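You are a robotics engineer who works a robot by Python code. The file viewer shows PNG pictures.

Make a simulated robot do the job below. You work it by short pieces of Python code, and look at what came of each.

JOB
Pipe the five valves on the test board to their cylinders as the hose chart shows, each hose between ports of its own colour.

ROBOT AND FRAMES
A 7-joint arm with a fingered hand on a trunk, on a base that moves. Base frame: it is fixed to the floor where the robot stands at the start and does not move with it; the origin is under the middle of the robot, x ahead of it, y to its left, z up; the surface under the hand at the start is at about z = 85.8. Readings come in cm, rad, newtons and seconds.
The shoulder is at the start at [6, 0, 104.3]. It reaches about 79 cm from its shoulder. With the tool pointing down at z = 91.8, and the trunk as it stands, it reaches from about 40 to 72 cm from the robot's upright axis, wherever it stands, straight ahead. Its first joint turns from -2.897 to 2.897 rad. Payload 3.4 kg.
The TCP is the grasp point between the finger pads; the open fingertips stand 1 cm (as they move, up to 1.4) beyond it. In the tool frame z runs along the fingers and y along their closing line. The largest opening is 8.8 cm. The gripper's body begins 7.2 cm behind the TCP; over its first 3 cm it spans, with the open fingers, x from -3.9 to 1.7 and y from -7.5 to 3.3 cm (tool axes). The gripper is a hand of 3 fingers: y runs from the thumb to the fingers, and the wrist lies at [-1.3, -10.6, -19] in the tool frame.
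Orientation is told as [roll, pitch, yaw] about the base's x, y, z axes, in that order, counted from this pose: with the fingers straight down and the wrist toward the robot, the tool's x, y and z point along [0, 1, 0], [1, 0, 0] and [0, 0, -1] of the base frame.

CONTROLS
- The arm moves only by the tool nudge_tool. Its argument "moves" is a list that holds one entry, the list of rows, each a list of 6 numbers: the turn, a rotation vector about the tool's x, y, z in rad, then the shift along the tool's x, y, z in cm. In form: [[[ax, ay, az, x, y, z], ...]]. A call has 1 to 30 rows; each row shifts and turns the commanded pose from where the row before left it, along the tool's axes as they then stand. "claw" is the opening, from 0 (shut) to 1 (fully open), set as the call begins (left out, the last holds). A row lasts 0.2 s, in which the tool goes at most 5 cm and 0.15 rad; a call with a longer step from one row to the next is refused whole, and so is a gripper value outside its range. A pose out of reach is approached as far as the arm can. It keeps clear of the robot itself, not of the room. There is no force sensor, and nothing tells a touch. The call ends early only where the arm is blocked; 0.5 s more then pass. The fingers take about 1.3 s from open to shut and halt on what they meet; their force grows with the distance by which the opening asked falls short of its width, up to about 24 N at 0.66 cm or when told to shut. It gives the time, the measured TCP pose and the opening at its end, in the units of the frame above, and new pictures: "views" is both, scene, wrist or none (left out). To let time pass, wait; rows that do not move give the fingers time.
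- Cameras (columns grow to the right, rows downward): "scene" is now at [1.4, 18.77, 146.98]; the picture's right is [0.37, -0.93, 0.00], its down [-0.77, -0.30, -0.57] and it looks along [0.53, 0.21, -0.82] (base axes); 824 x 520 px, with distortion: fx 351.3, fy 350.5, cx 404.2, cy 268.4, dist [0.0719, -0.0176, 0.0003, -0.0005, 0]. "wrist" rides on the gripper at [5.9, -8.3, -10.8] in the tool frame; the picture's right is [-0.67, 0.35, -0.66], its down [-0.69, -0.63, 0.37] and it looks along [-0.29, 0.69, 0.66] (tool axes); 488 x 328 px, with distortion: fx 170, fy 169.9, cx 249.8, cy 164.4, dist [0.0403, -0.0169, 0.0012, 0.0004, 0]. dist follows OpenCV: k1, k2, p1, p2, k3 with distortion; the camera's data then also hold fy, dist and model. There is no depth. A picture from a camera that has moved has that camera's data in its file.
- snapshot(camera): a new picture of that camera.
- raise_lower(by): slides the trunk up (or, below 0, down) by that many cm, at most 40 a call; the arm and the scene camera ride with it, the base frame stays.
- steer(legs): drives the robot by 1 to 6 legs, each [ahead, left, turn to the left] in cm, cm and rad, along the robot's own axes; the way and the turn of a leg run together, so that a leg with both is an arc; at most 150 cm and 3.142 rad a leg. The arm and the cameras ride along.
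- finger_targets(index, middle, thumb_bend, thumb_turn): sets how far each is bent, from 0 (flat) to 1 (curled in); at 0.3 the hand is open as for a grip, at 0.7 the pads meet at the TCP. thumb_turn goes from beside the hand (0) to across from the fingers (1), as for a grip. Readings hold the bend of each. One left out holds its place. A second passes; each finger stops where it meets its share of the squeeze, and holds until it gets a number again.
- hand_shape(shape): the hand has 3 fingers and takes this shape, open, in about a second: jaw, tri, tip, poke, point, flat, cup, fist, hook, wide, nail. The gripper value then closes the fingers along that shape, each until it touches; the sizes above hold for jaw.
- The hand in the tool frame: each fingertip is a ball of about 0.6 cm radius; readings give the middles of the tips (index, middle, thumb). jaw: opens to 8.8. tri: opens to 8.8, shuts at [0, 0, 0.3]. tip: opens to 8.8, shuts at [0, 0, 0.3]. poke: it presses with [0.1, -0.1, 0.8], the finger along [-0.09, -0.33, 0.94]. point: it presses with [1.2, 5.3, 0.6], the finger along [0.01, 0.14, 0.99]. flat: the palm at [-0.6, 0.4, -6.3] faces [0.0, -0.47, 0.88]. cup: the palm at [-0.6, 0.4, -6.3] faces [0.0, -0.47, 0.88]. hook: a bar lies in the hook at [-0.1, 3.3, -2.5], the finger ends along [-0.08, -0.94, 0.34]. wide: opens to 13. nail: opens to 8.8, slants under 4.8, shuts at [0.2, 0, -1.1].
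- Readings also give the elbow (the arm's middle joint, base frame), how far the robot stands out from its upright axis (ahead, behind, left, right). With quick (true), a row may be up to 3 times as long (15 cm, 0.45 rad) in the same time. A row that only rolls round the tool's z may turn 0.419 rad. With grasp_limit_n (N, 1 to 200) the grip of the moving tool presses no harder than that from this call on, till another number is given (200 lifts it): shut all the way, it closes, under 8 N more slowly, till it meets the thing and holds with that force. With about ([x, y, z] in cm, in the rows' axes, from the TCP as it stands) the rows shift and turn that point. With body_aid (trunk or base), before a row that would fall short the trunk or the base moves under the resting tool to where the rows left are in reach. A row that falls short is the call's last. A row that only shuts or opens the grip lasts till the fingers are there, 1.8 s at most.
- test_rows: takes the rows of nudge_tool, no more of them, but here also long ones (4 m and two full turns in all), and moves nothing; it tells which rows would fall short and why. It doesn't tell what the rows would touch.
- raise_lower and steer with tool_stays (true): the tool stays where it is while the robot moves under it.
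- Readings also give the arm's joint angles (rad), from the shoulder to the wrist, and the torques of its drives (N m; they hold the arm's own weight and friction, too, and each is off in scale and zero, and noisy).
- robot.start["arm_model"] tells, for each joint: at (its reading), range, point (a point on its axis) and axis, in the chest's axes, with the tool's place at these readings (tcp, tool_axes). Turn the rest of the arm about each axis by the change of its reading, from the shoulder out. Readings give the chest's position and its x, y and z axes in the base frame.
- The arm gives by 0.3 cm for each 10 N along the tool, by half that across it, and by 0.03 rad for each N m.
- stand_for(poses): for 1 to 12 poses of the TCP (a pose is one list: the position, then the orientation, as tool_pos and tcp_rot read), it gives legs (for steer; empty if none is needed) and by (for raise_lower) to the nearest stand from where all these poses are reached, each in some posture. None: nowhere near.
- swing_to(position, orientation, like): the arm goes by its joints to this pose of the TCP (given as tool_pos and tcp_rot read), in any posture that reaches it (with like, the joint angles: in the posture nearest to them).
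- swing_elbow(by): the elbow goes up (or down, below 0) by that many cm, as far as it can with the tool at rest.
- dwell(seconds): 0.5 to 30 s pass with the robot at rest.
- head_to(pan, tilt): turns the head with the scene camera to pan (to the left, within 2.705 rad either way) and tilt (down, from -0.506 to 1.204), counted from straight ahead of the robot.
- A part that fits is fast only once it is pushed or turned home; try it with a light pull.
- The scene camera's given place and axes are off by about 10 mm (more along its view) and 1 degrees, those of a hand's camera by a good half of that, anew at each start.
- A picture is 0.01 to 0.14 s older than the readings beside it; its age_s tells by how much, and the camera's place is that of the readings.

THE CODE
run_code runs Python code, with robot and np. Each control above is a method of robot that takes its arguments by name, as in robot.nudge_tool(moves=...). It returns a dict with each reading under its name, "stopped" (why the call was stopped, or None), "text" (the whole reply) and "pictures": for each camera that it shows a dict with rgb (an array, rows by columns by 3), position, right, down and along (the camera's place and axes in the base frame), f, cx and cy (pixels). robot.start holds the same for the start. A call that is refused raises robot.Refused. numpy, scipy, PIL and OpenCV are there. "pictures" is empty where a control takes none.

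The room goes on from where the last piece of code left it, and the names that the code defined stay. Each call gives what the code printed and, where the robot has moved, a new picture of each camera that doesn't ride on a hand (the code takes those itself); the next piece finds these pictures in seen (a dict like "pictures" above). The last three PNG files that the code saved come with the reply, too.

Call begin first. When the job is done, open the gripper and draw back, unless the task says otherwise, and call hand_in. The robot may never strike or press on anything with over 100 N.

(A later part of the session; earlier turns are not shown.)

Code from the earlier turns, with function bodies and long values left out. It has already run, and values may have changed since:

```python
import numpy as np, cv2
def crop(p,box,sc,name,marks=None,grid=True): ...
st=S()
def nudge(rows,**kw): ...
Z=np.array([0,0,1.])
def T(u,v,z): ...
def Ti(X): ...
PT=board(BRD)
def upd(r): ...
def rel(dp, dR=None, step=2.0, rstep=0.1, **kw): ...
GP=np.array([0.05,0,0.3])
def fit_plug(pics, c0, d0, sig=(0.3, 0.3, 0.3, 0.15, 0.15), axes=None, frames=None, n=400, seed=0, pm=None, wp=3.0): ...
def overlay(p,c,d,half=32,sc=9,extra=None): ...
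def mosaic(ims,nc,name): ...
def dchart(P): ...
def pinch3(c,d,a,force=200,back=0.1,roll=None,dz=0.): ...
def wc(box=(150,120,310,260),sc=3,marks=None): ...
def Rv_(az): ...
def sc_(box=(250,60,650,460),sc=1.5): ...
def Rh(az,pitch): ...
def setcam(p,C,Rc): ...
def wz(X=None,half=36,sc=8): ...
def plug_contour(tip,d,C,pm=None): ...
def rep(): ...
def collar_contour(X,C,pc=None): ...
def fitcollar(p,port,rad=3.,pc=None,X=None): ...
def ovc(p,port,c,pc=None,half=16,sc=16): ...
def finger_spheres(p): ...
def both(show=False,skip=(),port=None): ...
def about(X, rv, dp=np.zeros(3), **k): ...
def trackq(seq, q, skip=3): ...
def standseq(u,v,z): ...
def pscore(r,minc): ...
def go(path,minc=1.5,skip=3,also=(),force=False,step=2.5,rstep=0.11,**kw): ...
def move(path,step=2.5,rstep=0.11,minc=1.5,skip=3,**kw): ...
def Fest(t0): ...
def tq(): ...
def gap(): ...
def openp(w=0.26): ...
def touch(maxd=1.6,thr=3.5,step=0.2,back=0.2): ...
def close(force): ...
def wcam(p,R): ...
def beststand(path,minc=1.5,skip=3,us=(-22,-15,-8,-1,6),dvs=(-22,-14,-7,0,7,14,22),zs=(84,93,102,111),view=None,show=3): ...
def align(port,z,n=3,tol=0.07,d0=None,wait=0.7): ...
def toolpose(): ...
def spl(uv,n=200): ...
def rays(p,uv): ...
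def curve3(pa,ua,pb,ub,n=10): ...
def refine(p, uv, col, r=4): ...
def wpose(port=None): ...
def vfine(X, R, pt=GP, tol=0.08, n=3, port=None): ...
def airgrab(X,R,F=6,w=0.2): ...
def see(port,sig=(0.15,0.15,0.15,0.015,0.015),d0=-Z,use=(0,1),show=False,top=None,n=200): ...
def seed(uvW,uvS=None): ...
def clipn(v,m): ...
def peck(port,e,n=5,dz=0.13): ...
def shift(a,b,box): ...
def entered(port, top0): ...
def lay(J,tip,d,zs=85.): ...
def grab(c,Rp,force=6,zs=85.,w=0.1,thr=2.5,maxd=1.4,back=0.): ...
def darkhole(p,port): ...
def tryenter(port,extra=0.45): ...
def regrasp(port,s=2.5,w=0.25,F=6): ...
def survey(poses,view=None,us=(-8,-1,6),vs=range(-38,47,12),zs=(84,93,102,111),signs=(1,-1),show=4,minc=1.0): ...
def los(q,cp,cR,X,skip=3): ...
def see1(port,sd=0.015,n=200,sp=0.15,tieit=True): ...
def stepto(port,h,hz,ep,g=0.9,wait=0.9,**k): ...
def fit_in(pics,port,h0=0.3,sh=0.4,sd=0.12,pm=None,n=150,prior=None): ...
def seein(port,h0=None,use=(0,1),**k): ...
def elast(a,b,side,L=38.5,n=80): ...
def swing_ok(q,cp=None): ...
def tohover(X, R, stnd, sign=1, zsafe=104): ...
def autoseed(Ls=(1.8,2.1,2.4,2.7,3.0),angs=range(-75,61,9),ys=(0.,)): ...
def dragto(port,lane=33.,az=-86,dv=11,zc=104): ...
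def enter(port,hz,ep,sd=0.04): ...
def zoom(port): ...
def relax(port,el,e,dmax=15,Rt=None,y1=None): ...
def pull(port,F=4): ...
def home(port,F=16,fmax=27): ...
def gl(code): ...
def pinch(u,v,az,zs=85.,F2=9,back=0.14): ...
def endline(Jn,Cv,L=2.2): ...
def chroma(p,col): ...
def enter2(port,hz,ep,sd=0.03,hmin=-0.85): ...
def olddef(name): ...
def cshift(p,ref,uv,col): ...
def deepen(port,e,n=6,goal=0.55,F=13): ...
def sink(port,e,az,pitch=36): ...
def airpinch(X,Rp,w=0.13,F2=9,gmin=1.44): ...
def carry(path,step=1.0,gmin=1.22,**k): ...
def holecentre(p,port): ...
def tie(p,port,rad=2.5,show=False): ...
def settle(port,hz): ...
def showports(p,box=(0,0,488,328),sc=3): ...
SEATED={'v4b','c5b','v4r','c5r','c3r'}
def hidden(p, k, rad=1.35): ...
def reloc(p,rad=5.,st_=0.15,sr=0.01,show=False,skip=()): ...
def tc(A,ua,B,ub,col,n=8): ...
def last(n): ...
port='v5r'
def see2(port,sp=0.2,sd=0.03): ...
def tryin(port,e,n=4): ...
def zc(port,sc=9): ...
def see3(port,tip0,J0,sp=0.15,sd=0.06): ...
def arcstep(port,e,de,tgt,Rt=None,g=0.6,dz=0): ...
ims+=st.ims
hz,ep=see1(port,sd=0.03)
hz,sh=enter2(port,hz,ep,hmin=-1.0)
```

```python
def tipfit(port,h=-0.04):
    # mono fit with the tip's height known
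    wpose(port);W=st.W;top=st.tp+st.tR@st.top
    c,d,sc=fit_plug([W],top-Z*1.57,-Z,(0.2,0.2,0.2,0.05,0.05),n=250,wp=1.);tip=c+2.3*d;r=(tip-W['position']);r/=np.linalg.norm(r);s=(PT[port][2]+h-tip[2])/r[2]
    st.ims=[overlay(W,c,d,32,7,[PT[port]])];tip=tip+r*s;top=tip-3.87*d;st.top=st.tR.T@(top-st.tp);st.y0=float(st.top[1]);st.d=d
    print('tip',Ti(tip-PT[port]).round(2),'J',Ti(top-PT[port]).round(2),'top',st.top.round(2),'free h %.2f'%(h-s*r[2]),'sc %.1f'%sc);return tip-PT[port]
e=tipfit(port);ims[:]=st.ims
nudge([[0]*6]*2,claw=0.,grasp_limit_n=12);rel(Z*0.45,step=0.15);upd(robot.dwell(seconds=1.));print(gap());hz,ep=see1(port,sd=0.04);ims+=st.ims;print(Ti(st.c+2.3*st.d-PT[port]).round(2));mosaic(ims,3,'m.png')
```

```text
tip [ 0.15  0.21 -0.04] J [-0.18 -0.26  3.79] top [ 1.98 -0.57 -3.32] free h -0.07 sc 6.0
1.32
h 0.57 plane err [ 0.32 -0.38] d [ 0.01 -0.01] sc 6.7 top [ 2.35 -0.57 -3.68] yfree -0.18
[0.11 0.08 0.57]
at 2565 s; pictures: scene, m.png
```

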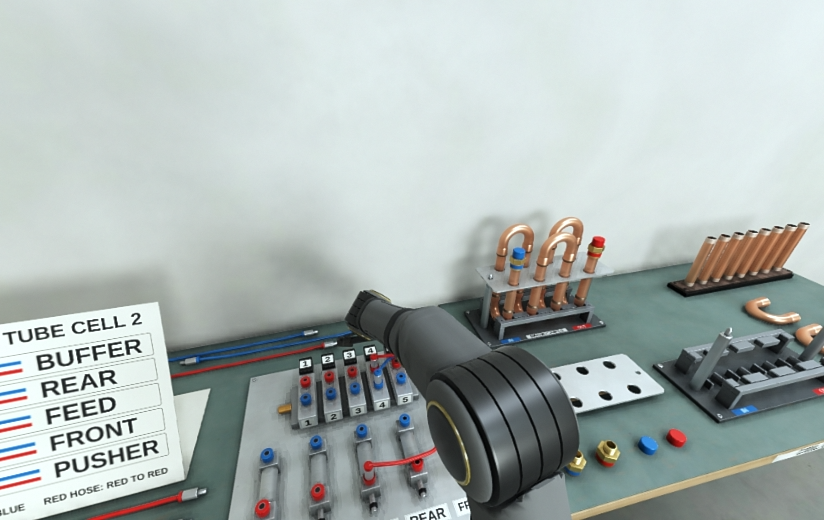

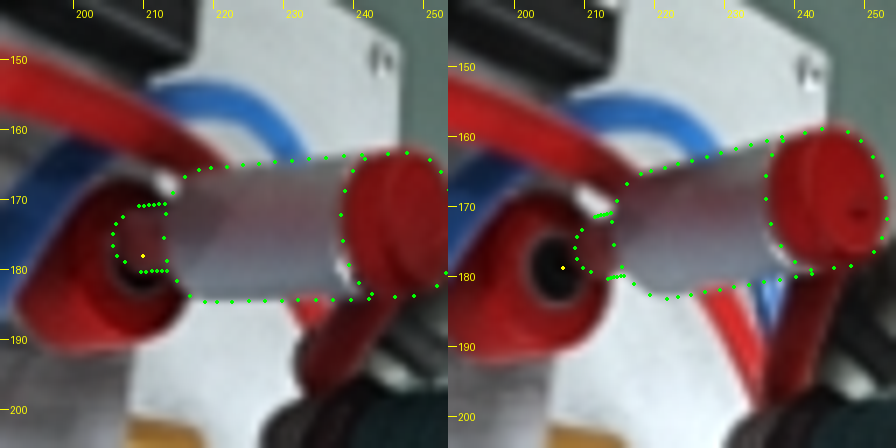

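```python
rel(Z*1.5,step=0.4);rel(T(-4.2,0,0)+T(-0.3,1.0,0),step=0.6);upd(robot.dwell(seconds=1.));port='v5b';ims[:]=[]
wpose(port);autoseed(Ls=(3.9,4.2,4.5),angs=range(-72,-35,5),ys=(-1.0,-0.6,-0.2));st.y0=float(st.top[1]);hz,ep=see1(port,sd=0.03);ims+=st.ims;print(holecentre(st.W,port))
hz,ep=stepto(port,1.5,hz,ep,g=1.0,wait=1.2,sd=0.03);ims.append(sc_((360,330,440,410),5.6));mosaic(ims,3,'m.png');print(gap(),st.r['fingertips'])
```

```text
seed [ 2.74  0.02 -3.46] sc 5.0 L 4.62
h 1.81 plane err [ 1.2  -0.61] d [ 0.01 -0.01] sc 5.0 top [ 2.73  0.02 -3.46] yfree 0.03
(array([-0.094, -0.115]), np.float64(0.12875965237617493))
h 1.42 plane err [-0.06  0.07] d [ 0.03 -0.01] sc 4.9 top [ 2.6   0.02 -3.35] yfree -0.18
1.32 [[0.1, 0.42, 0.48], [-0.67, -0.28, -4.92], [0.04, -0.9, 0.24]]
at 2573 s; pictures: scene, m.png
```

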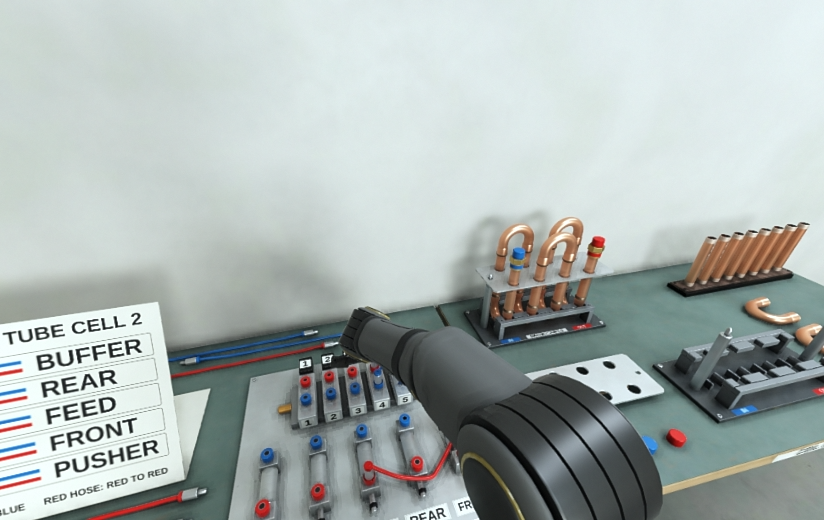

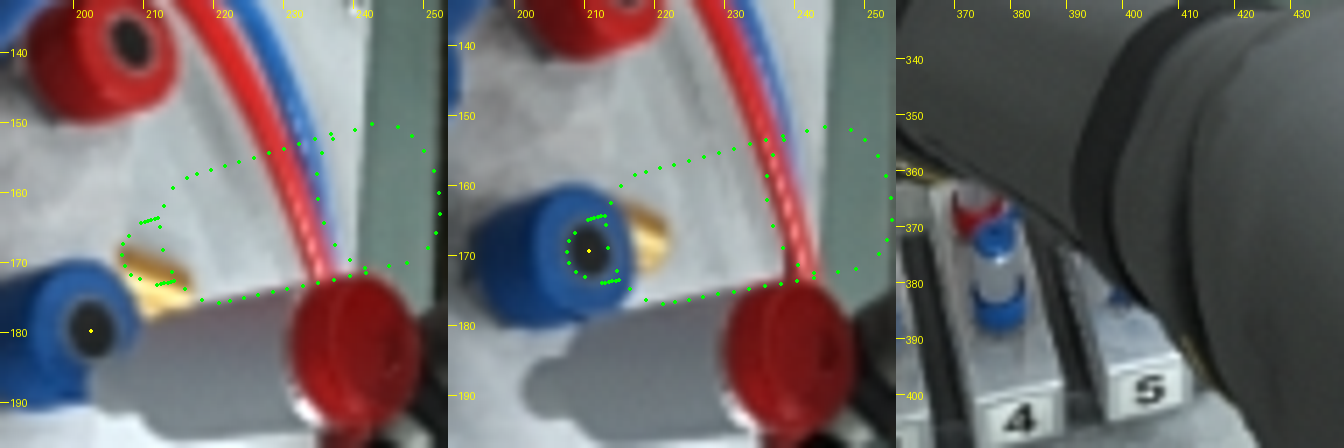

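```python
rel(Z*0.6,step=0.3);upd(robot.dwell(seconds=0.8));ims[:]=[]
wpose(port);autoseed(Ls=(3.6,3.9,4.2),angs=range(-72,-35,5),ys=(-2.0,-1.6,-1.2));st.y0=float(st.top[1]);hz,ep=see1(port,sd=0.03);ims+=st.ims
if st.sc>5.5: hz,ep=stepto(port,1.5,hz,ep,g=1.0,wait=1.2,sd=0.03)
mosaic(ims,3,'m.png');print(gap(),st.r['fingertips'])
```

```text
seed [ 1.9  -1.37 -2.83] sc 7.1 L 3.89
h 1.70 plane err [-1.95  0.06] d [0.   0.03] sc 7.3 top [ 1.9  -1.37 -2.85] yfree -1.33
h 2.28 plane err [ 0.44 -0.22] d [-0.    0.03] sc 6.8 top [ 2.14 -1.37 -3.72] yfree -0.91
1.32 [[0.1, 0.42, 0.48], [-0.67, -0.28, -4.92], [0.04, -0.9, 0.24]]
at 2580 s; pictures: scene, m.png
```

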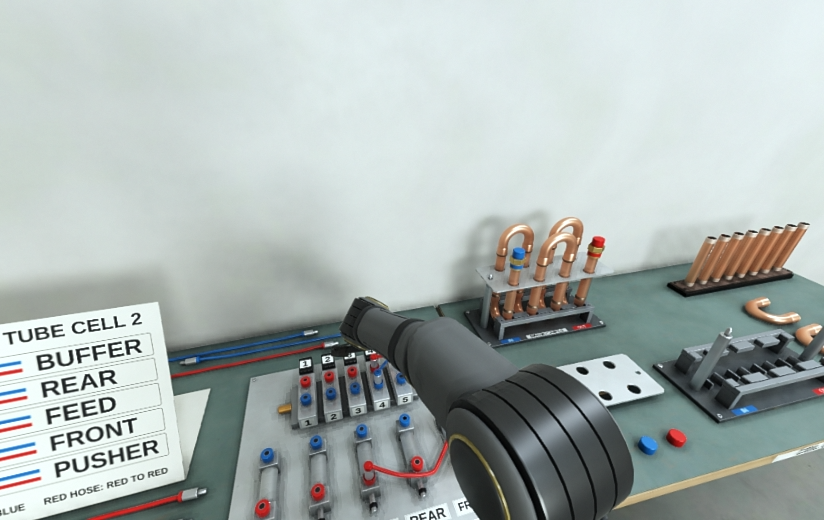

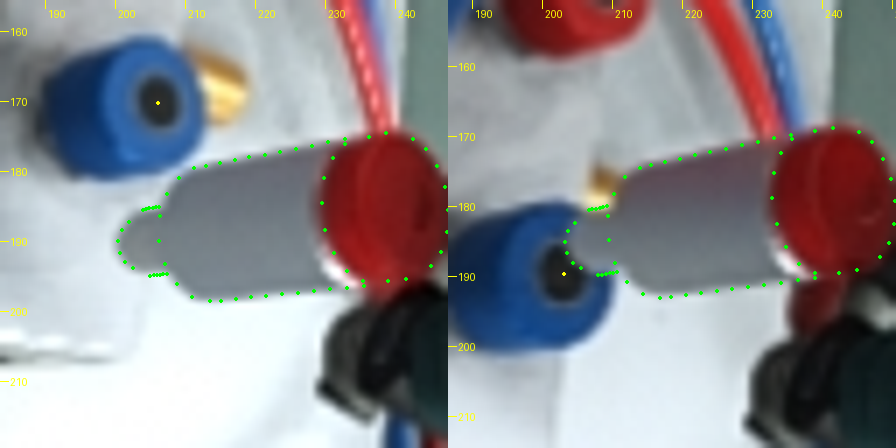

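```python
def see1(port,sd=0.015,n=200,sp=0.15,tieit=True):
    wpose(port if tieit else None);W=st.W;top=st.tp+st.tR@st.top
    c,d,sc=fit_plug([W],top-Z*1.57,-Z,(sp,sp,sp,sd,sd),n=n,wp=1.);tip=c+2.3*d;top=c-1.57*d;yf=(st.tR.T@(top-st.tp))[1]
    st.ims=[overlay(W,c,d,32,7,[PT[port]])]
    C=W['position'];r=(tip-C)/np.linalg.norm(tip-C);s=(st.y0-yf)/(r@st.tR[:,1])
    if getattr(st,'Lp',None):
        ft=np.array(st.r['fingertips']);P=st.tp+st.tR@((ft[0]+ft[2])/2);rj=(top-C)/np.linalg.norm(top-C);k=np.linalg.norm(tip-C)/np.linalg.norm(top-C)
        ss=np.linspace(-1.5,1.5,301);sj=ss[np.argmin(np.abs(np.linalg.norm(top+ss[:,None]*rj-P,axis=1)-st.Lp)+0.05*np.abs(ss))];s=sj*k
    tip=tip+r*s;top=top+r*s;st.c=c+r*s;st.d=d;st.top=st.tR.T@(top-st.tp);st.sc=sc
    if getattr(st,'Lp',None): st.y0=float(st.top[1])
    hz=(tip-PT[port])[2];ep=tip-r*hz/r[2]-PT[port];st.ray=r
    print('h %.2f'%hz,'plane err',Ti(ep)[:2].round(2),'d',Ti(d)[:2].round(2),'sc %.1f'%sc,'top',st.top.round(2),'yfree %.2f'%yf)
    return hz,ep
st.Lp=4.05;hz,ep=see1(port,sd=0.03);hz,ep=stepto(port,1.2,hz,ep,g=0.8,wait=1.2,sd=0.03);hz,sh=enter2(port,hz,ep,hmin=-0.7);print(gap())
ims0=list(ims);upd(robot.dwell(seconds=1.5));wpose(port);mosaic(ims0+[zoom(port).resize((300,300))],5,'m.png')
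```

```text
h 1.71 plane err [ 0.44 -0.22] d [0.   0.03] sc 6.7 top [ 2.02 -1.01 -3.1 ] yfree -1.02
h 1.29 plane err [ 0.16 -0.15] d [0.01 0.04] sc 6.8 top [ 2.01 -1.02 -3.15] yfree -0.92
h 0.79 plane err [ 0.17 -0.05] d [-0.    0.03] sc 7.2 top [ 2.04 -0.89 -3.15] yfree -0.83
h 0.65 plane err [ 0.04 -0.08] d [0.   0.02] sc 7.1 top [ 2.04 -0.9  -3.13] yfree -0.86
(0.65, [0.03, -0.06], [0.0, 0.0])
(0.44, [0.0, 0.13], [1.0, 0.7])
dark 0.03
1.32
at 2591 s; pictures: scene, m.png
```

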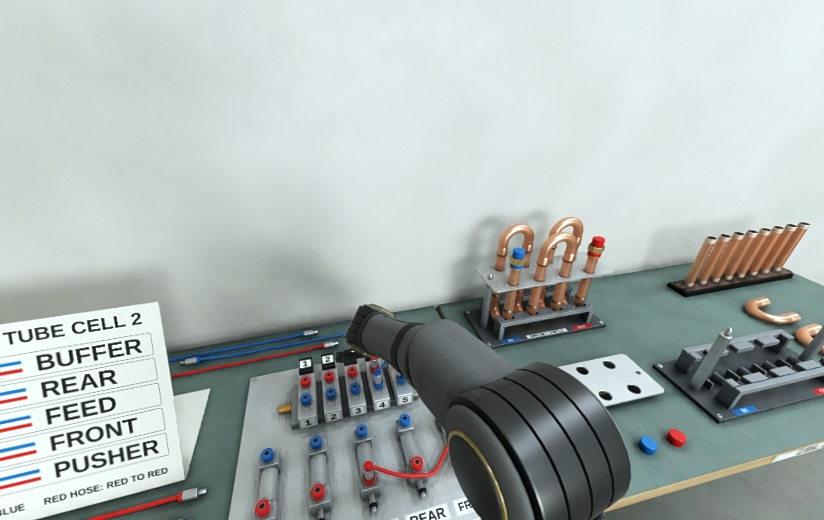

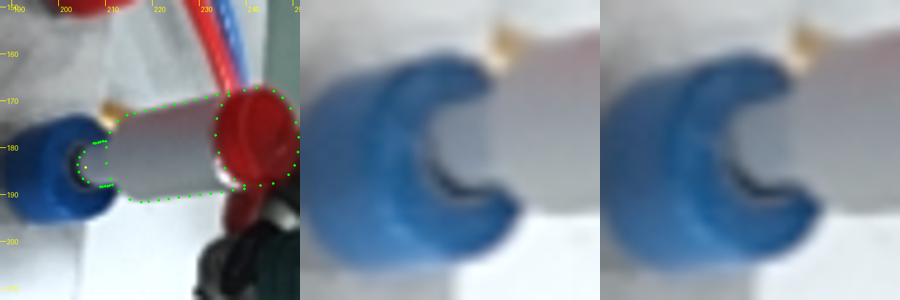

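```python
ims[:]=[];hz,ep=see1(port,sd=0.03)
for k in range(6):
    r=st.ray;rel(-ep*0.6*(hz>0.05)+r*(-0.15)/r[2]*(1 if hz>0 else 0)-Z*0.15*(hz<=0),step=0.1);upd(robot.dwell(seconds=0.7));hz,ep=see1(port,sd=0.04);ims.append(zoom(port).resize((300,300)))
mosaic(ims,6,'m.png')
```

```text
h 0.43 plane err [0.09 0.1 ] d [0.01 0.03] sc 6.8 top [ 2.04 -0.82 -3.15] yfree -0.78
h 0.26 plane err [ 0.   -0.09] d [0.02 0.02] sc 6.5 top [ 2.04 -0.86 -3.13] yfree -0.84
h 0.13 plane err [ 0.11 -0.08] d [ 0.01 -0.  ] sc 6.3 top [ 2.08 -0.76 -3.14] yfree -0.73
h 0.02 plane err [ 0.09 -0.13] d [0.01 0.  ] sc 6.4 top [ 2.07 -0.76 -3.14] yfree -0.71
h 0.00 plane err [-0.14  0.27] d [-0.09  0.15] sc 6.4 top [ 2.   -0.61 -3.2 ] yfree -0.56
h -0.37 plane err [ 0.   -0.09] d [-0.04  0.02] sc 5.9 top [ 2.07 -0.63 -3.08] yfree -0.76
h -0.53 plane err [ 0.07 -0.25] d [-0.01 -0.06] sc 5.9 top [ 2.12 -0.65 -3.06] yfree -0.76
at 2605 s; pictures: scene, m.png
```

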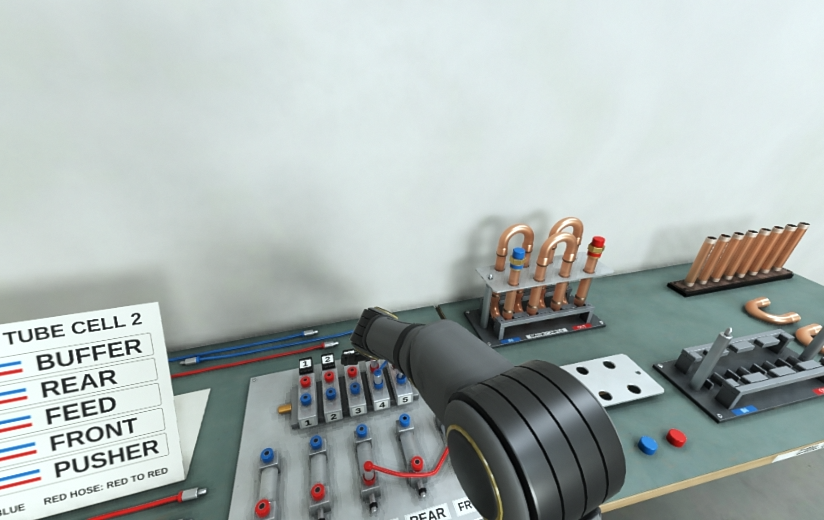

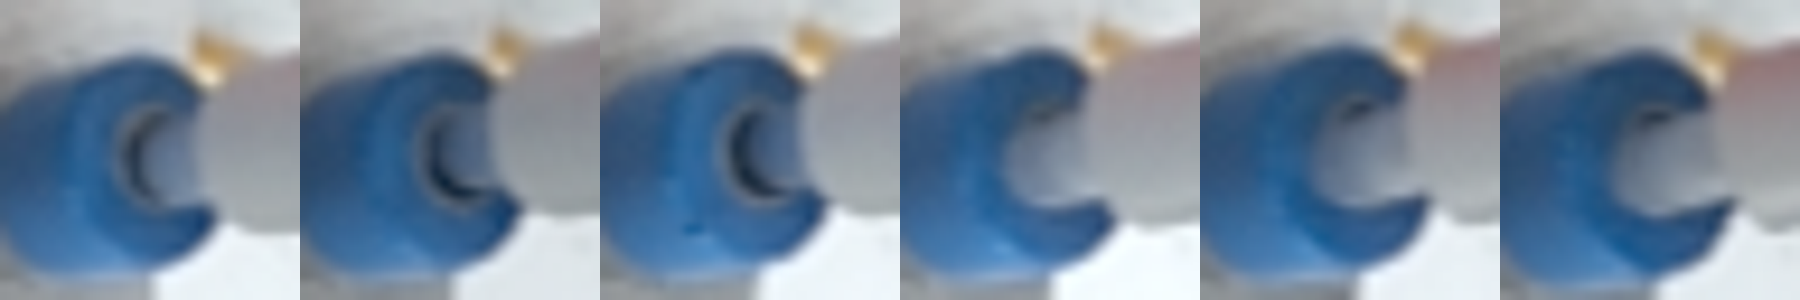

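```python
rel(Z*1.8,step=0.3);upd(robot.dwell(seconds=0.6));rel(T(4.2,0.3,0)+Z*0.3,step=0.6);upd(robot.dwell(seconds=1.));port='v5r';ims[:]=[]
st.tb[port]=np.zeros(2);wpose(port);s_,q_=holecentre(st.W,port);print(s_,q_)
autoseed(Ls=(3.8,4.1,4.4),angs=range(-72,-35,5),ys=(-1.2,-0.8,-0.4));hz,ep=see1(port,sd=0.03);ims+=st.ims+[wc((170,140,270,220),5)];mosaic(ims,3,'m.png')
```

```text
[ 0.041 -0.667] 0.23801535367965698
seed [ 2.19 -0.34 -3.23] sc 6.5 L 4.14
h 1.40 plane err [ 1.01 -1.32] d [-0.    0.01] sc 6.5 top [ 2.16 -0.26 -3.09] yfree -0.31
at 2612 s; pictures: scene, m.png
```

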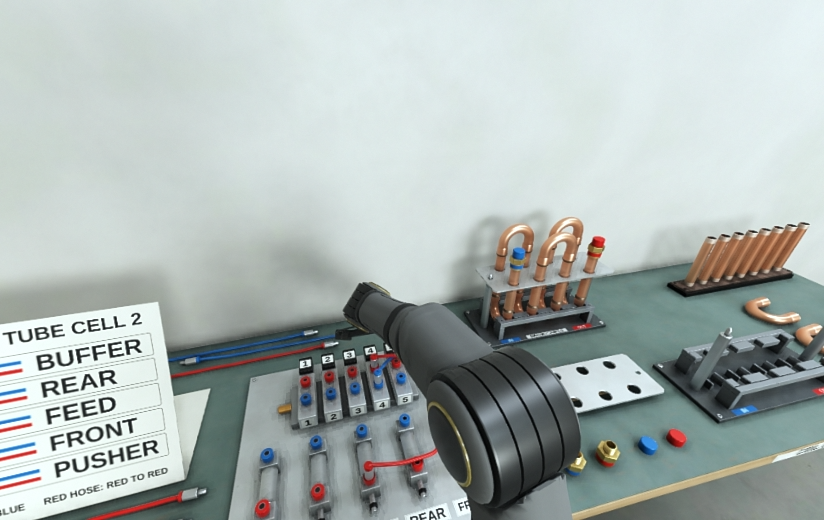

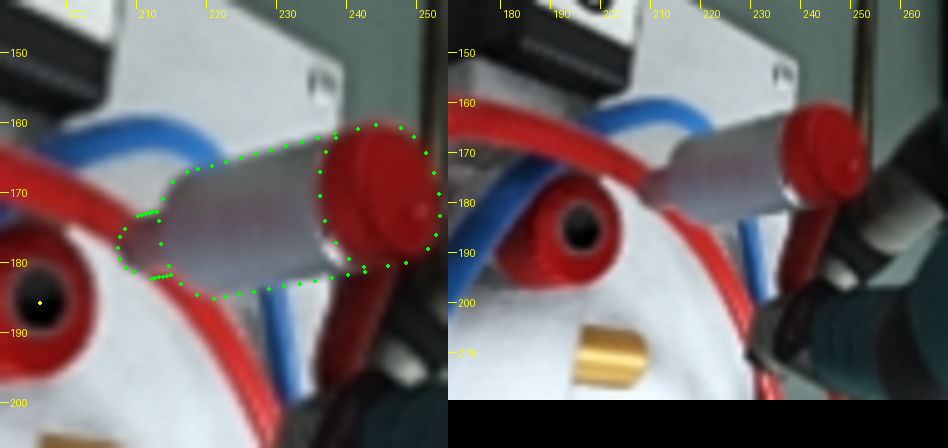

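```python
st.tb[port]=np.array([0.05,-0.55])
def brisk(port,hz,ep,dl=0.9,htop=0.14,bias=np.zeros(3)):
    for k in range(7):
        tipe=st.c+2.3*st.d-PT[port]
        if hz<htop+0.1 and np.linalg.norm((tipe-bias)[:2])<0.09: break
        if hz>0.6: hz,ep=stepto(port,max(0.45,hz-0.6),hz,ep,g=0.85,wait=0.9,sd=0.03)
        else:
            rel(-(tipe-bias)*[1,1,0]*0.7+Z*(htop-hz)*0.8,step=0.08);upd(robot.dwell(seconds=0.8));hz,ep=see1(port,sd=0.03)
    ims[:]=st.ims;print('tip',Ti(st.c+2.3*st.d-PT[port]).round(2))
    J=st.c-1.57*st.d;r=st.tp+st.tR@GP-J;L=np.linalg.norm(r);h=r*[1,1,0];Lh=np.linalg.norm(h);z1=r[2]-dl*0.8;Lh1=np.sqrt(max(1,L*L-z1*z1))
    dp=h/Lh*(Lh1-Lh)*0.75-Z*(dl+hz);print('drop',Ti(dp).round(2))
    rel(dp,step=2.);upd(robot.dwell(seconds=1.));wpose(port);ims.append(zc(port,11));ims.append(crop(st.W,(180,140,280,220),5.6,None));print('dark %.2f'%darkhole(st.W,port),gap());mosaic(ims,3,'m.png')
hz,ep=see1(port,sd=0.03);brisk(port,hz,ep)
```

```text
h 1.45 plane err [ 0.96 -1.31] d [-0.01  0.02] sc 6.5 top [ 2.15 -0.27 -3.15] yfree -0.19
h 0.85 plane err [ 0.23 -0.47] d [ 0.01 -0.01] sc 6.3 top [ 2.16 -0.29 -3.12] yfree -0.27
h 0.51 plane err [0.08 0.03] d [-0.01  0.02] sc 6.6 top [ 2.17 -0.2  -3.1 ] yfree -0.20
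h 0.23 plane err [ 0.09 -0.07] d [0.   0.01] sc 6.5 top [ 2.18 -0.18 -3.09] yfree -0.18
h 0.10 plane err [ 0.08 -0.1 ] d [-0.    0.01] sc 6.4 top [ 2.2  -0.14 -3.07] yfree -0.16
tip [ 0.04 -0.02  0.1 ]
drop [ 0.33  0.59 -1.  ]
weak tie 3.8 dark 0.00 1.32
at 2623 s; pictures: scene, m.png
```

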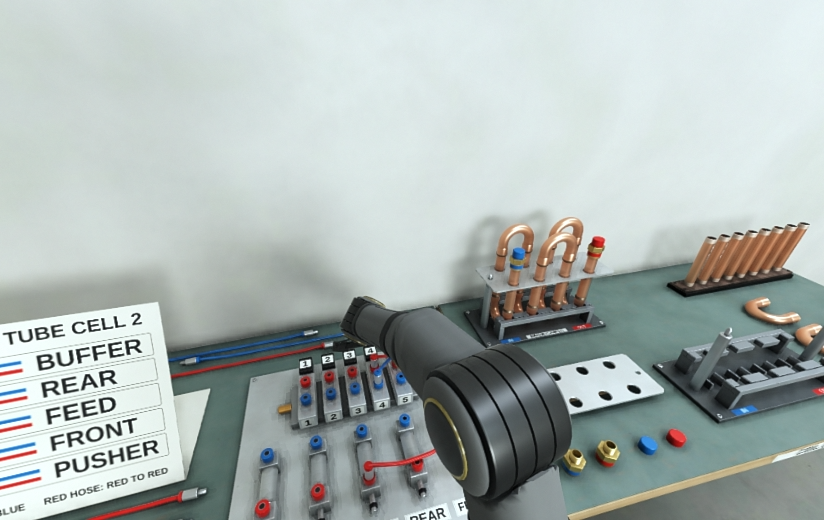

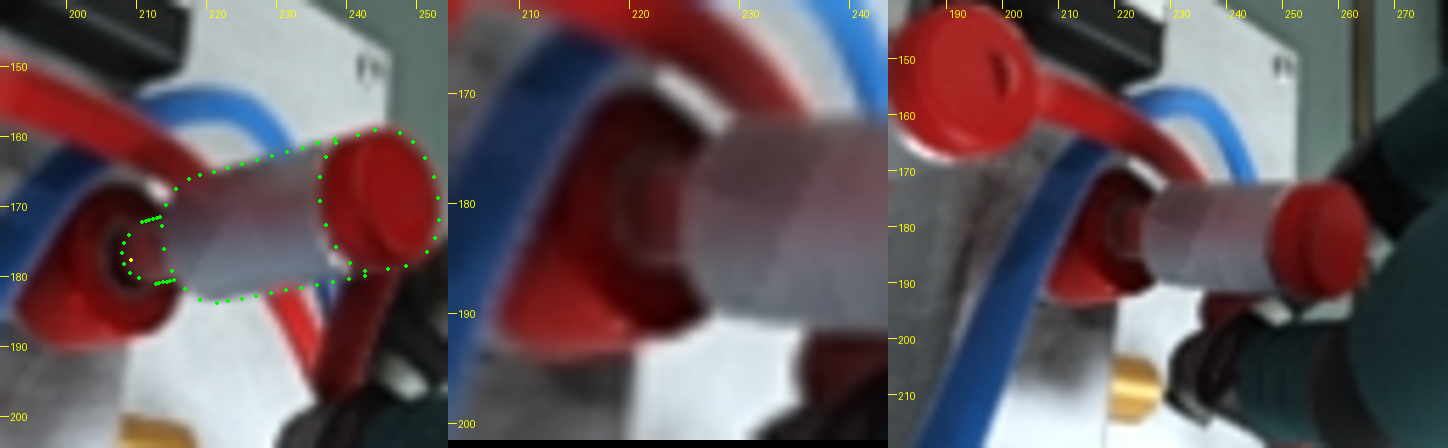

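```python
def seein(port,h0=None,use=(0,1),**k):
    h0=getattr(st,'h',0.3) if h0 is None else h0
    if st.mono:
        wpose(port);pics=[st.W]
        if st.held:
            if getattr(st,'Lp',None):
                ft=np.array(st.r['fingertips']);P=st.tp+st.tR@((ft[0]+ft[2])/2);k['prior']=lambda top:4*0.5*((np.linalg.norm(top-P)-st.Lp)/0.15)**2
            else: k['prior']=lambda top:4*0.5*(((top-st.tp)@st.tR[:,1]-st.y0)/0.1)**2
    else:
        W,S=both(skip=(port,),port=port);toolpose();pics=[[W,S][i] for i in use]
    tip,d,h,sc=fit_in(pics,port,h0,**k);st.h=h;st.d=d;top=tip-d*3.87;c=tip-2.3*d;st.c=c;st.top=st.tR.T@(top-st.tp);st.sc=sc;st.J=top
    print('depth %.2f'%h,'top off',Ti(top-PT[port])[:2].round(2),'tool top',st.top.round(2),'pinch-J',Ti(st.tp+st.tR@GP-top).round(2),'gap %.2f'%gap(),'sc %.0f'%sc,'dark %.2f'%darkhole(st.W,port))
    st.ims=[overlay(st.W,c,d,32,7,[PT[port]])]+([] if st.mono else [overlay(st.S,c,d,14,16,[PT[port]])])
    return (top-PT[port])*[1,1,0]
st.held=False;e=seein(port,0.26,sh=0.2,sd=0.1);ims[:]=st.ims;st.held=True;e=seein(port,0.26,sh=0.2,sd=0.1);ims+=st.ims;mosaic(ims,3,'m.png');print(Ti(st.tp),list(st.W.get('m',[])))
```

```text
weak tie 3.8 depth 0.22 top off [-0.67  0.01] tool top [ 1.09 -0.75 -3.49] pinch-J [-0.39 -2.06 -3.41] gap 1.32 sc 242 dark 0.00
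weak tie 3.8 depth 0.21 top off [-0.69  0.02] tool top [ 1.09 -0.75 -3.49] pinch-J [-0.39 -2.06 -3.41] gap 1.32 sc 245 dark 0.00
[ 55.423 -32.647  92.23 ] ['v3r', 'v5b']
at 2623 s; pictures: m.png
```

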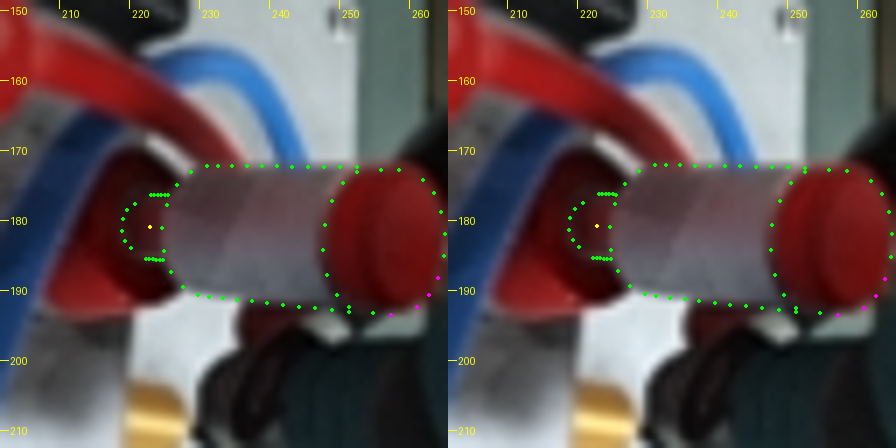

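```python
def deepen(port,e,n=6,goal=0.55,F=13,Lmin=1.1):
    nudge([[0]*6]*3,claw=0.,grasp_limit_n=F);upd(robot.dwell(seconds=0.5))
    for i in range(n):
        r=st.tp+st.tR@GP-st.J;L=np.linalg.norm(r);h=r*[1,1,0];Lh=np.linalg.norm(h);L1=max(Lmin,Lh-0.25);dp=np.zeros(3);f=Fest(st.t0)[2]
        if Lh>Lmin and f<8: dp=h/Lh*(L1-Lh)+Z*(-np.sqrt(L*L-L1*L1)-r[2])
        rel(dp-clipn(e,0.35)*0.8-Z*(0.15 if f<5.5 else 0),step=0.12);f=Fest(st.t0);print('F',Ti(f).round(1),end=' ');e=seein(port,st.h+0.04,sh=0.2,sd=0.07);ims.extend(st.ims)
        if ((st.h>=goal or (f[2]>9 and st.h>0.48)) and np.linalg.norm(e)<0.33) or gap()<1.0 or f[2]>12: break
    return e
ims[:]=[];st.t0=tq();rel(-e*0.7,step=0.1);e=seein(port,0.25,sh=0.1,sd=0.08);ims+=st.ims;e=deepen(port,e,n=4,F=12,Lmin=1.75);mosaic(ims,4,'m.png')
```

```text
weak tie 3.6 depth 0.36 top off [0.16 0.23] tool top [ 1.42 -0.56 -3.41] pinch-J [-0.7  -2.22 -3.25] gap 1.32 sc 263 dark 0.09
F [-1.2 -1.   2.1] weak tie 3.8 depth 0.35 top off [ 0.28 -0.17] tool top [ 1.08 -0.13 -3.62] pinch-J [-0.92 -1.74 -3.55] gap 1.32 sc 271 dark 0.00
F [-1.3 -1.9  1. ] weak tie 3.3 depth 0.44 top off [ 0.01 -0.2 ] tool top [ 0.72 -0.1  -3.73] pinch-J [-0.78 -1.46 -3.73] gap 1.32 sc 217 dark 0.28
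F [-0.8 -2.2  0.8] weak tie 3.1 depth 0.47 top off [-0.08 -0.1 ] tool top [ 0.69 -0.15 -3.75] pinch-J [-0.73 -1.47 -3.76] gap 1.32 sc 214 dark 0.12
F [-4.7 -3.7  5.4] weak tie 3.1 depth 0.49 top off [-0.3  -0.19] tool top [ 0.42 -0.29 -3.8 ] pinch-J [-0.48 -1.34 -3.88] gap 1.32 sc 188 dark 0.31
at 2629 s; pictures: scene, m.png
```

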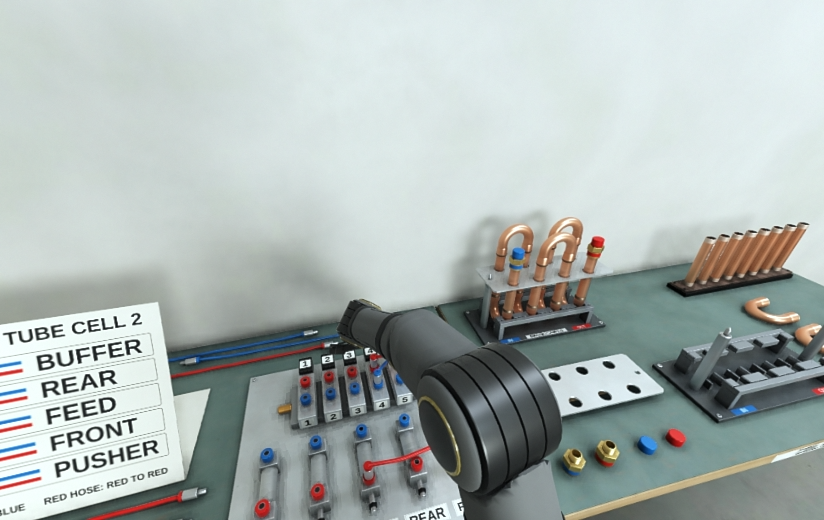

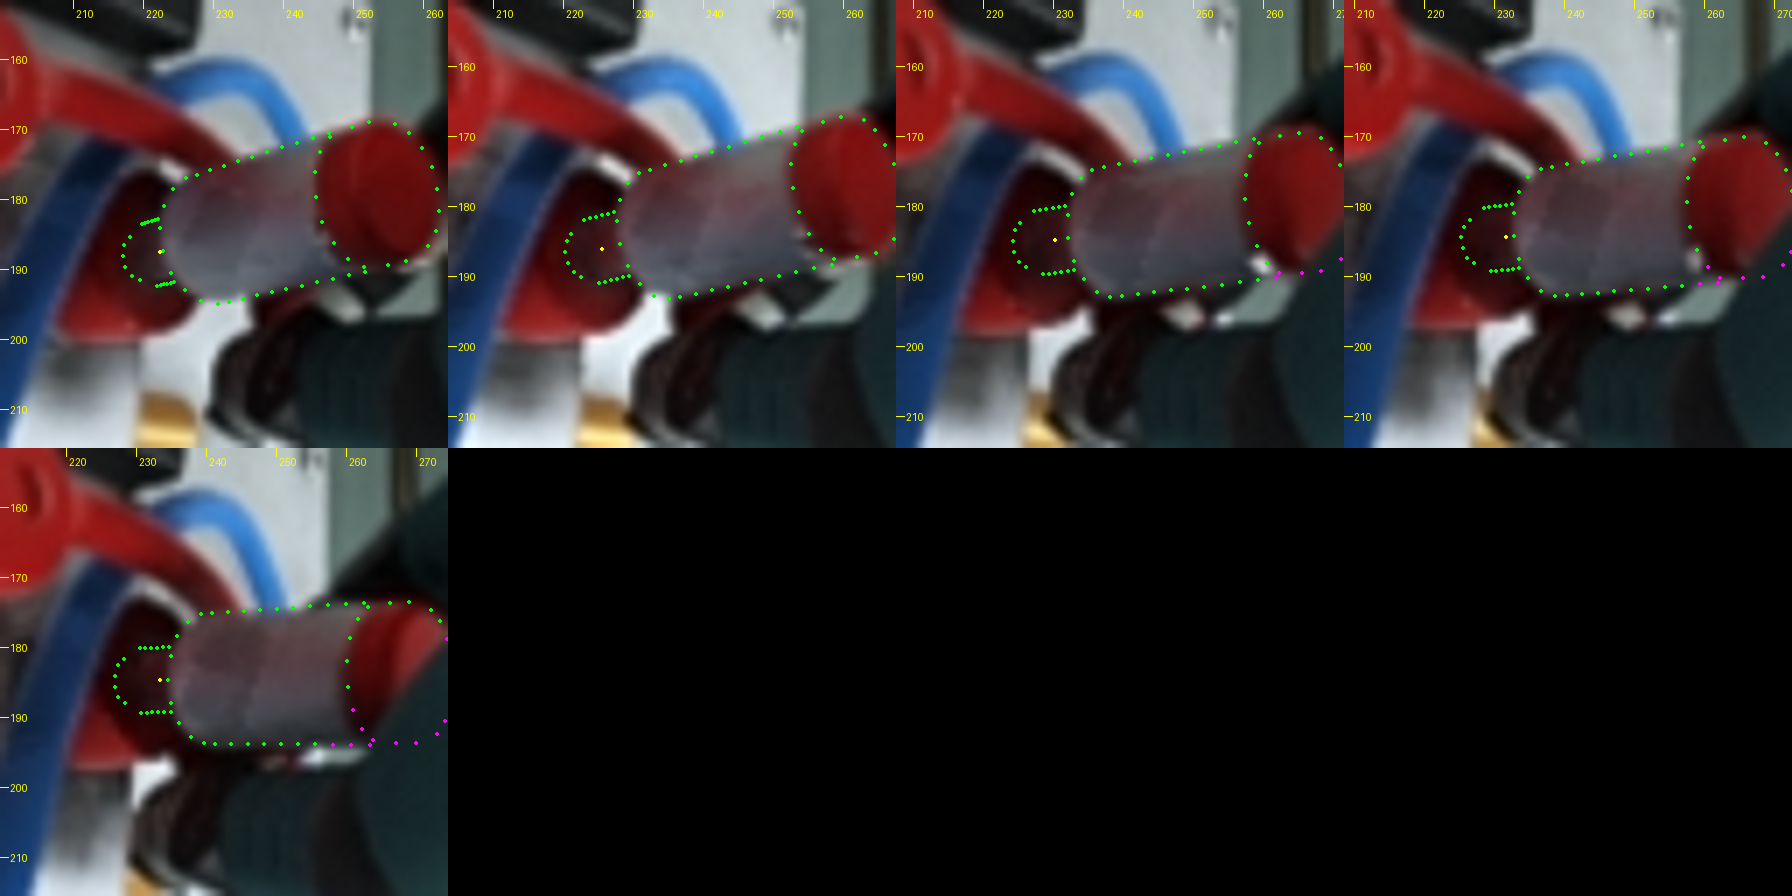

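```python
ims[:]=[]
for k in range(3):
    rel(T(0.0,-0.06,-0.13),step=0.1);f=Fest(st.t0);print('F',Ti(f).round(1),end=' ');e=seein(port,st.h+0.04,sh=0.2,sd=0.07);ims.extend(st.ims)
    if f[2]>10 or gap()<1.1 or np.linalg.norm(e)>0.6: break
mosaic(ims,4,'m.png')
```

```text
F [-5.5 -3.2  7. ] weak tie 3.1 depth 0.51 top off [-0.41 -0.32] tool top [ 0.28 -0.27 -3.77] pinch-J [-0.41 -1.21 -3.88] gap 1.32 sc 185 dark 0.19
F [-5.9 -2.   8.2] weak tie 3.1 depth 0.50 top off [-0.35 -0.41] tool top [ 0.25 -0.25 -3.85] pinch-J [-0.43 -1.2  -3.96] gap 1.32 sc 175 dark 0.38
F [-4.8 -1.5  9.5] weak tie 3.0 depth 0.59 top off [-0.33 -0.53] tool top [ 0.2  -0.2  -3.86] pinch-J [-0.43 -1.11 -3.99] gap 1.32 sc 178 dark 0.34
at 2631 s; pictures: scene, m.png
```

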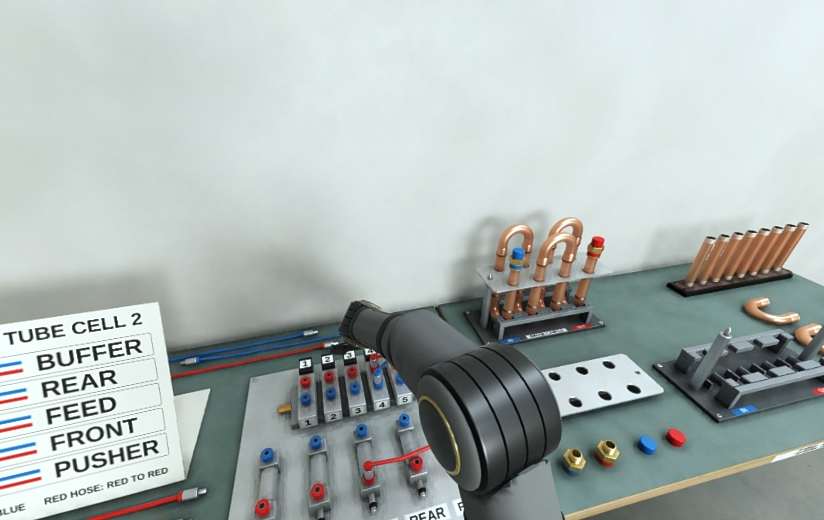

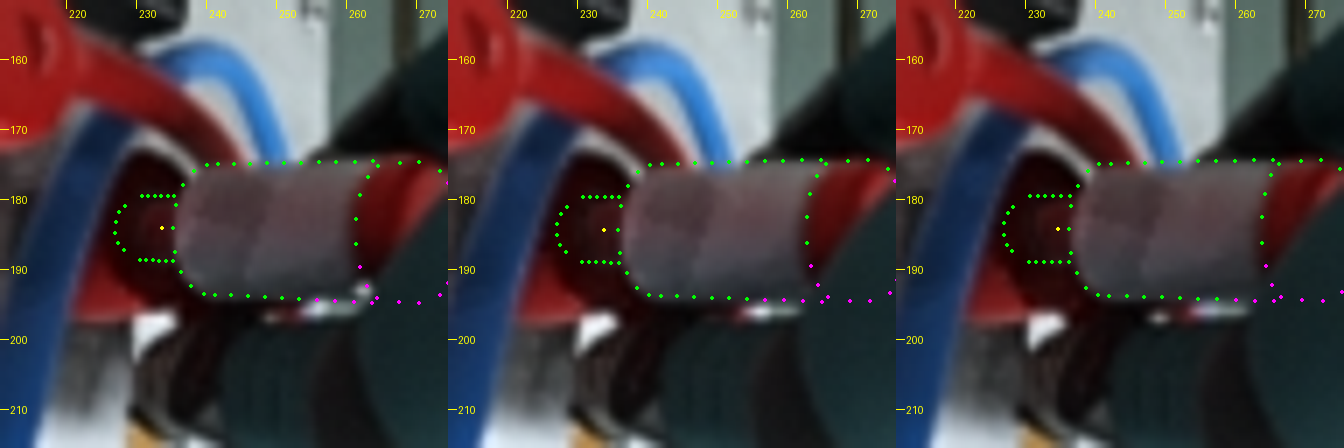

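```python
ims[:]=[];rel(T(0,0.12,0.25),step=0.1);f=Fest(st.t0);print('F',Ti(f).round(1),end=' ');e=seein(port,st.h,sh=0.15,sd=0.07);ims.extend(st.ims)
st.held=False;openp(0.25);e=seein(port,st.h,sh=0.15,sd=0.08);ims.extend(st.ims);ims.append(wc((170,130,300,240),4));mosaic(ims,4,'m.png')
```

```text
F [-2.9 -2.7  3.8] weak tie 3.0 depth 0.52 top off [-0.28 -0.51] tool top [ 0.22 -0.2  -3.82] pinch-J [-0.46 -1.12 -3.95] gap 1.32 sc 173 dark 0.47
weak tie 3.5 depth 0.32 top off [ 0.09 -0.14] tool top [ 0.46 -0.04 -4.28] pinch-J [-0.78 -1.37 -4.32] gap 3.66 sc 188 dark 0.00
at 2633 s; pictures: scene, m.png
```

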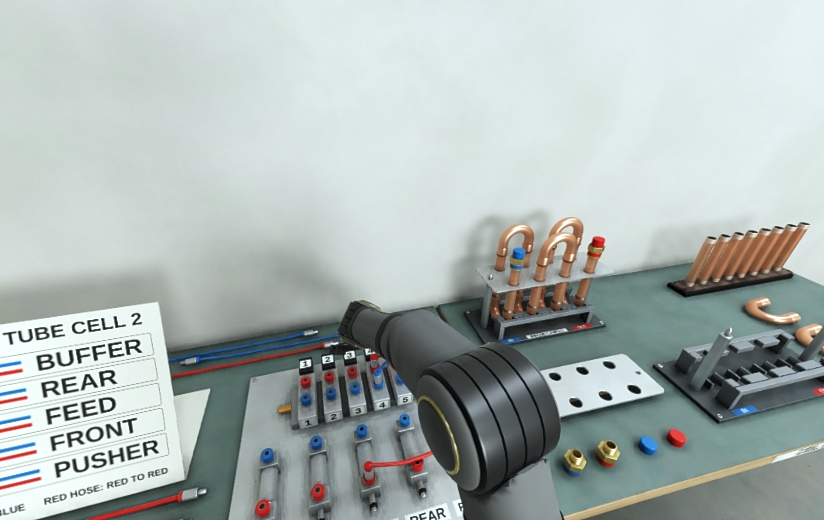

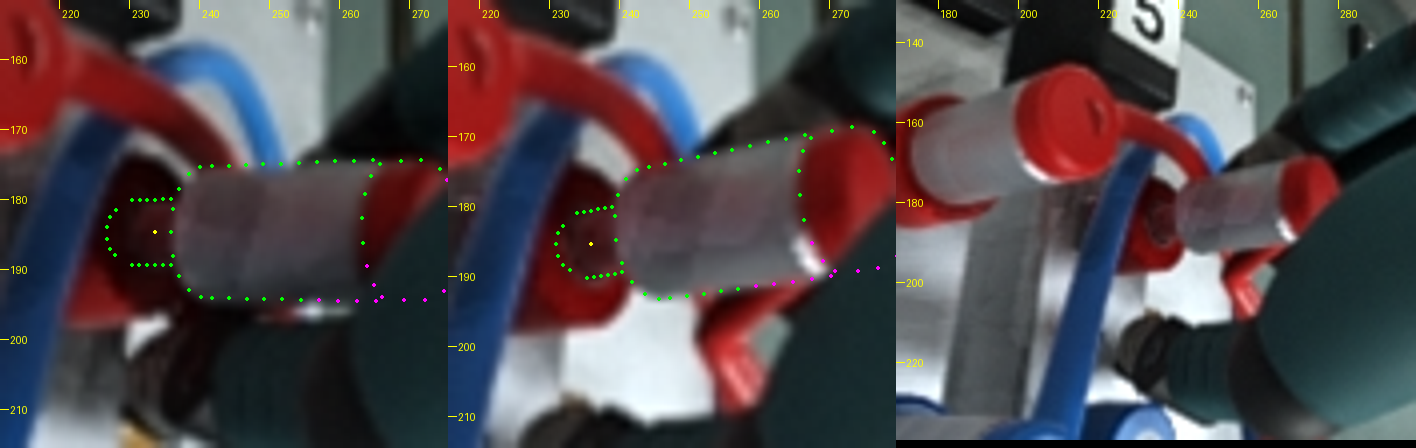

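```python
ims[:]=[];st.Lp=None;rel(Z*1.2,step=0.4);ok=regrasp(port);print(ok);mosaic(ims,4,'m.png')
```

```text
weak tie 3.6 depth 0.35 top off [ 0.11 -0.16] tool top [ 0.75  0.02 -3.07] pinch-J [-0.82 -1.29 -3.08] gap 3.66 sc 262 dark 0.09
weak tie 4.1 weak tie 4.2 err [-0.02 -0.03  0.  ]
gap 2.19 [[0.06, 0.9, 0.33], [-0.75, -0.36, -4.64], [0.04, -1.29, 0.15]]
True
at 2639 s; pictures: scene, m.png
```

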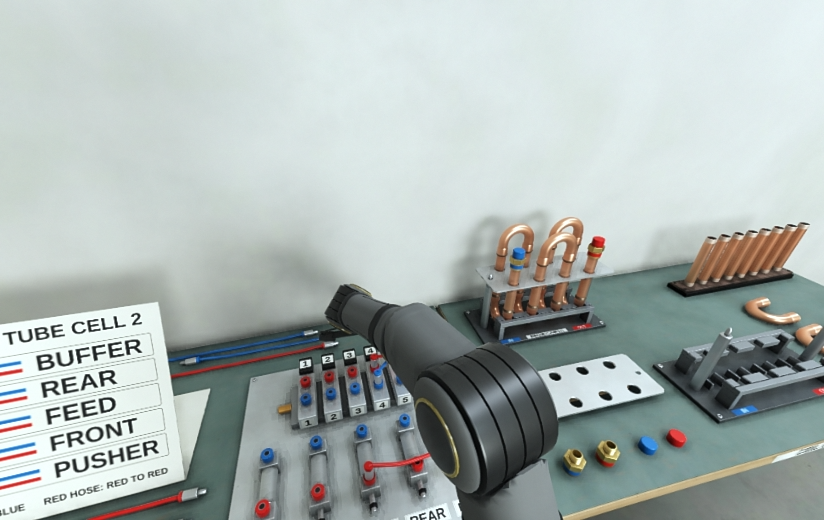

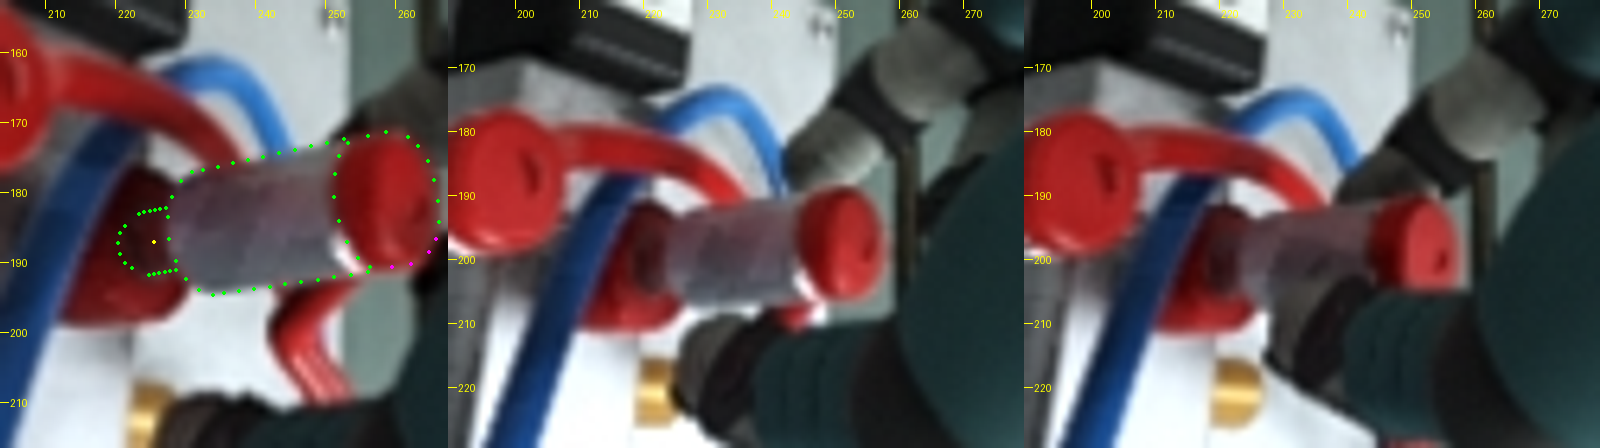

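```python
ims[:]=[];home(port);ok=pull(port);print(ok)
if ok:
    SEATED.add(port);rel(Z*7,step=1.5);wpose();ims.append(crop(st.W,(60,80,380,328),2.2,None))
mosaic(ims,4,'m.png')
```

```text
weak tie 4.1 weak tie 4.2 weak tie 3.7 weak tie 3.9 weak tie 3.7 weak tie 3.6 weak tie 3.5 weak tie 3.2 weak tie 2.9 weak tie 2.9 weak tie 2.9 weak tie 2.5 [(0.04, 4), (0.26, 3), (0.31, 5), (0.38, 9), (0.55, 11), (0.6, 13), (0.82, 13), (1.03, 13), (1.01, 16), (1.07, 20), (1.28, 20)] [[0.16, 0.73, 0.26], [-0.74, -0.17, -4.93], [-0.12, -1.26, 0.24]]
weak tie 2.2 weak tie 3.6 pull [-3.1, -5.3, -5.3] gap 2.25
weak tie 3.9 depth 1.16 top off [-0.04  0.03] tool top [ 0.15 -0.17  1.04] pinch-J [ 0.19 -0.01  0.74] gap 3.45 sc 239 dark 0.00
True
at 2662 s; pictures: scene, m.png
```

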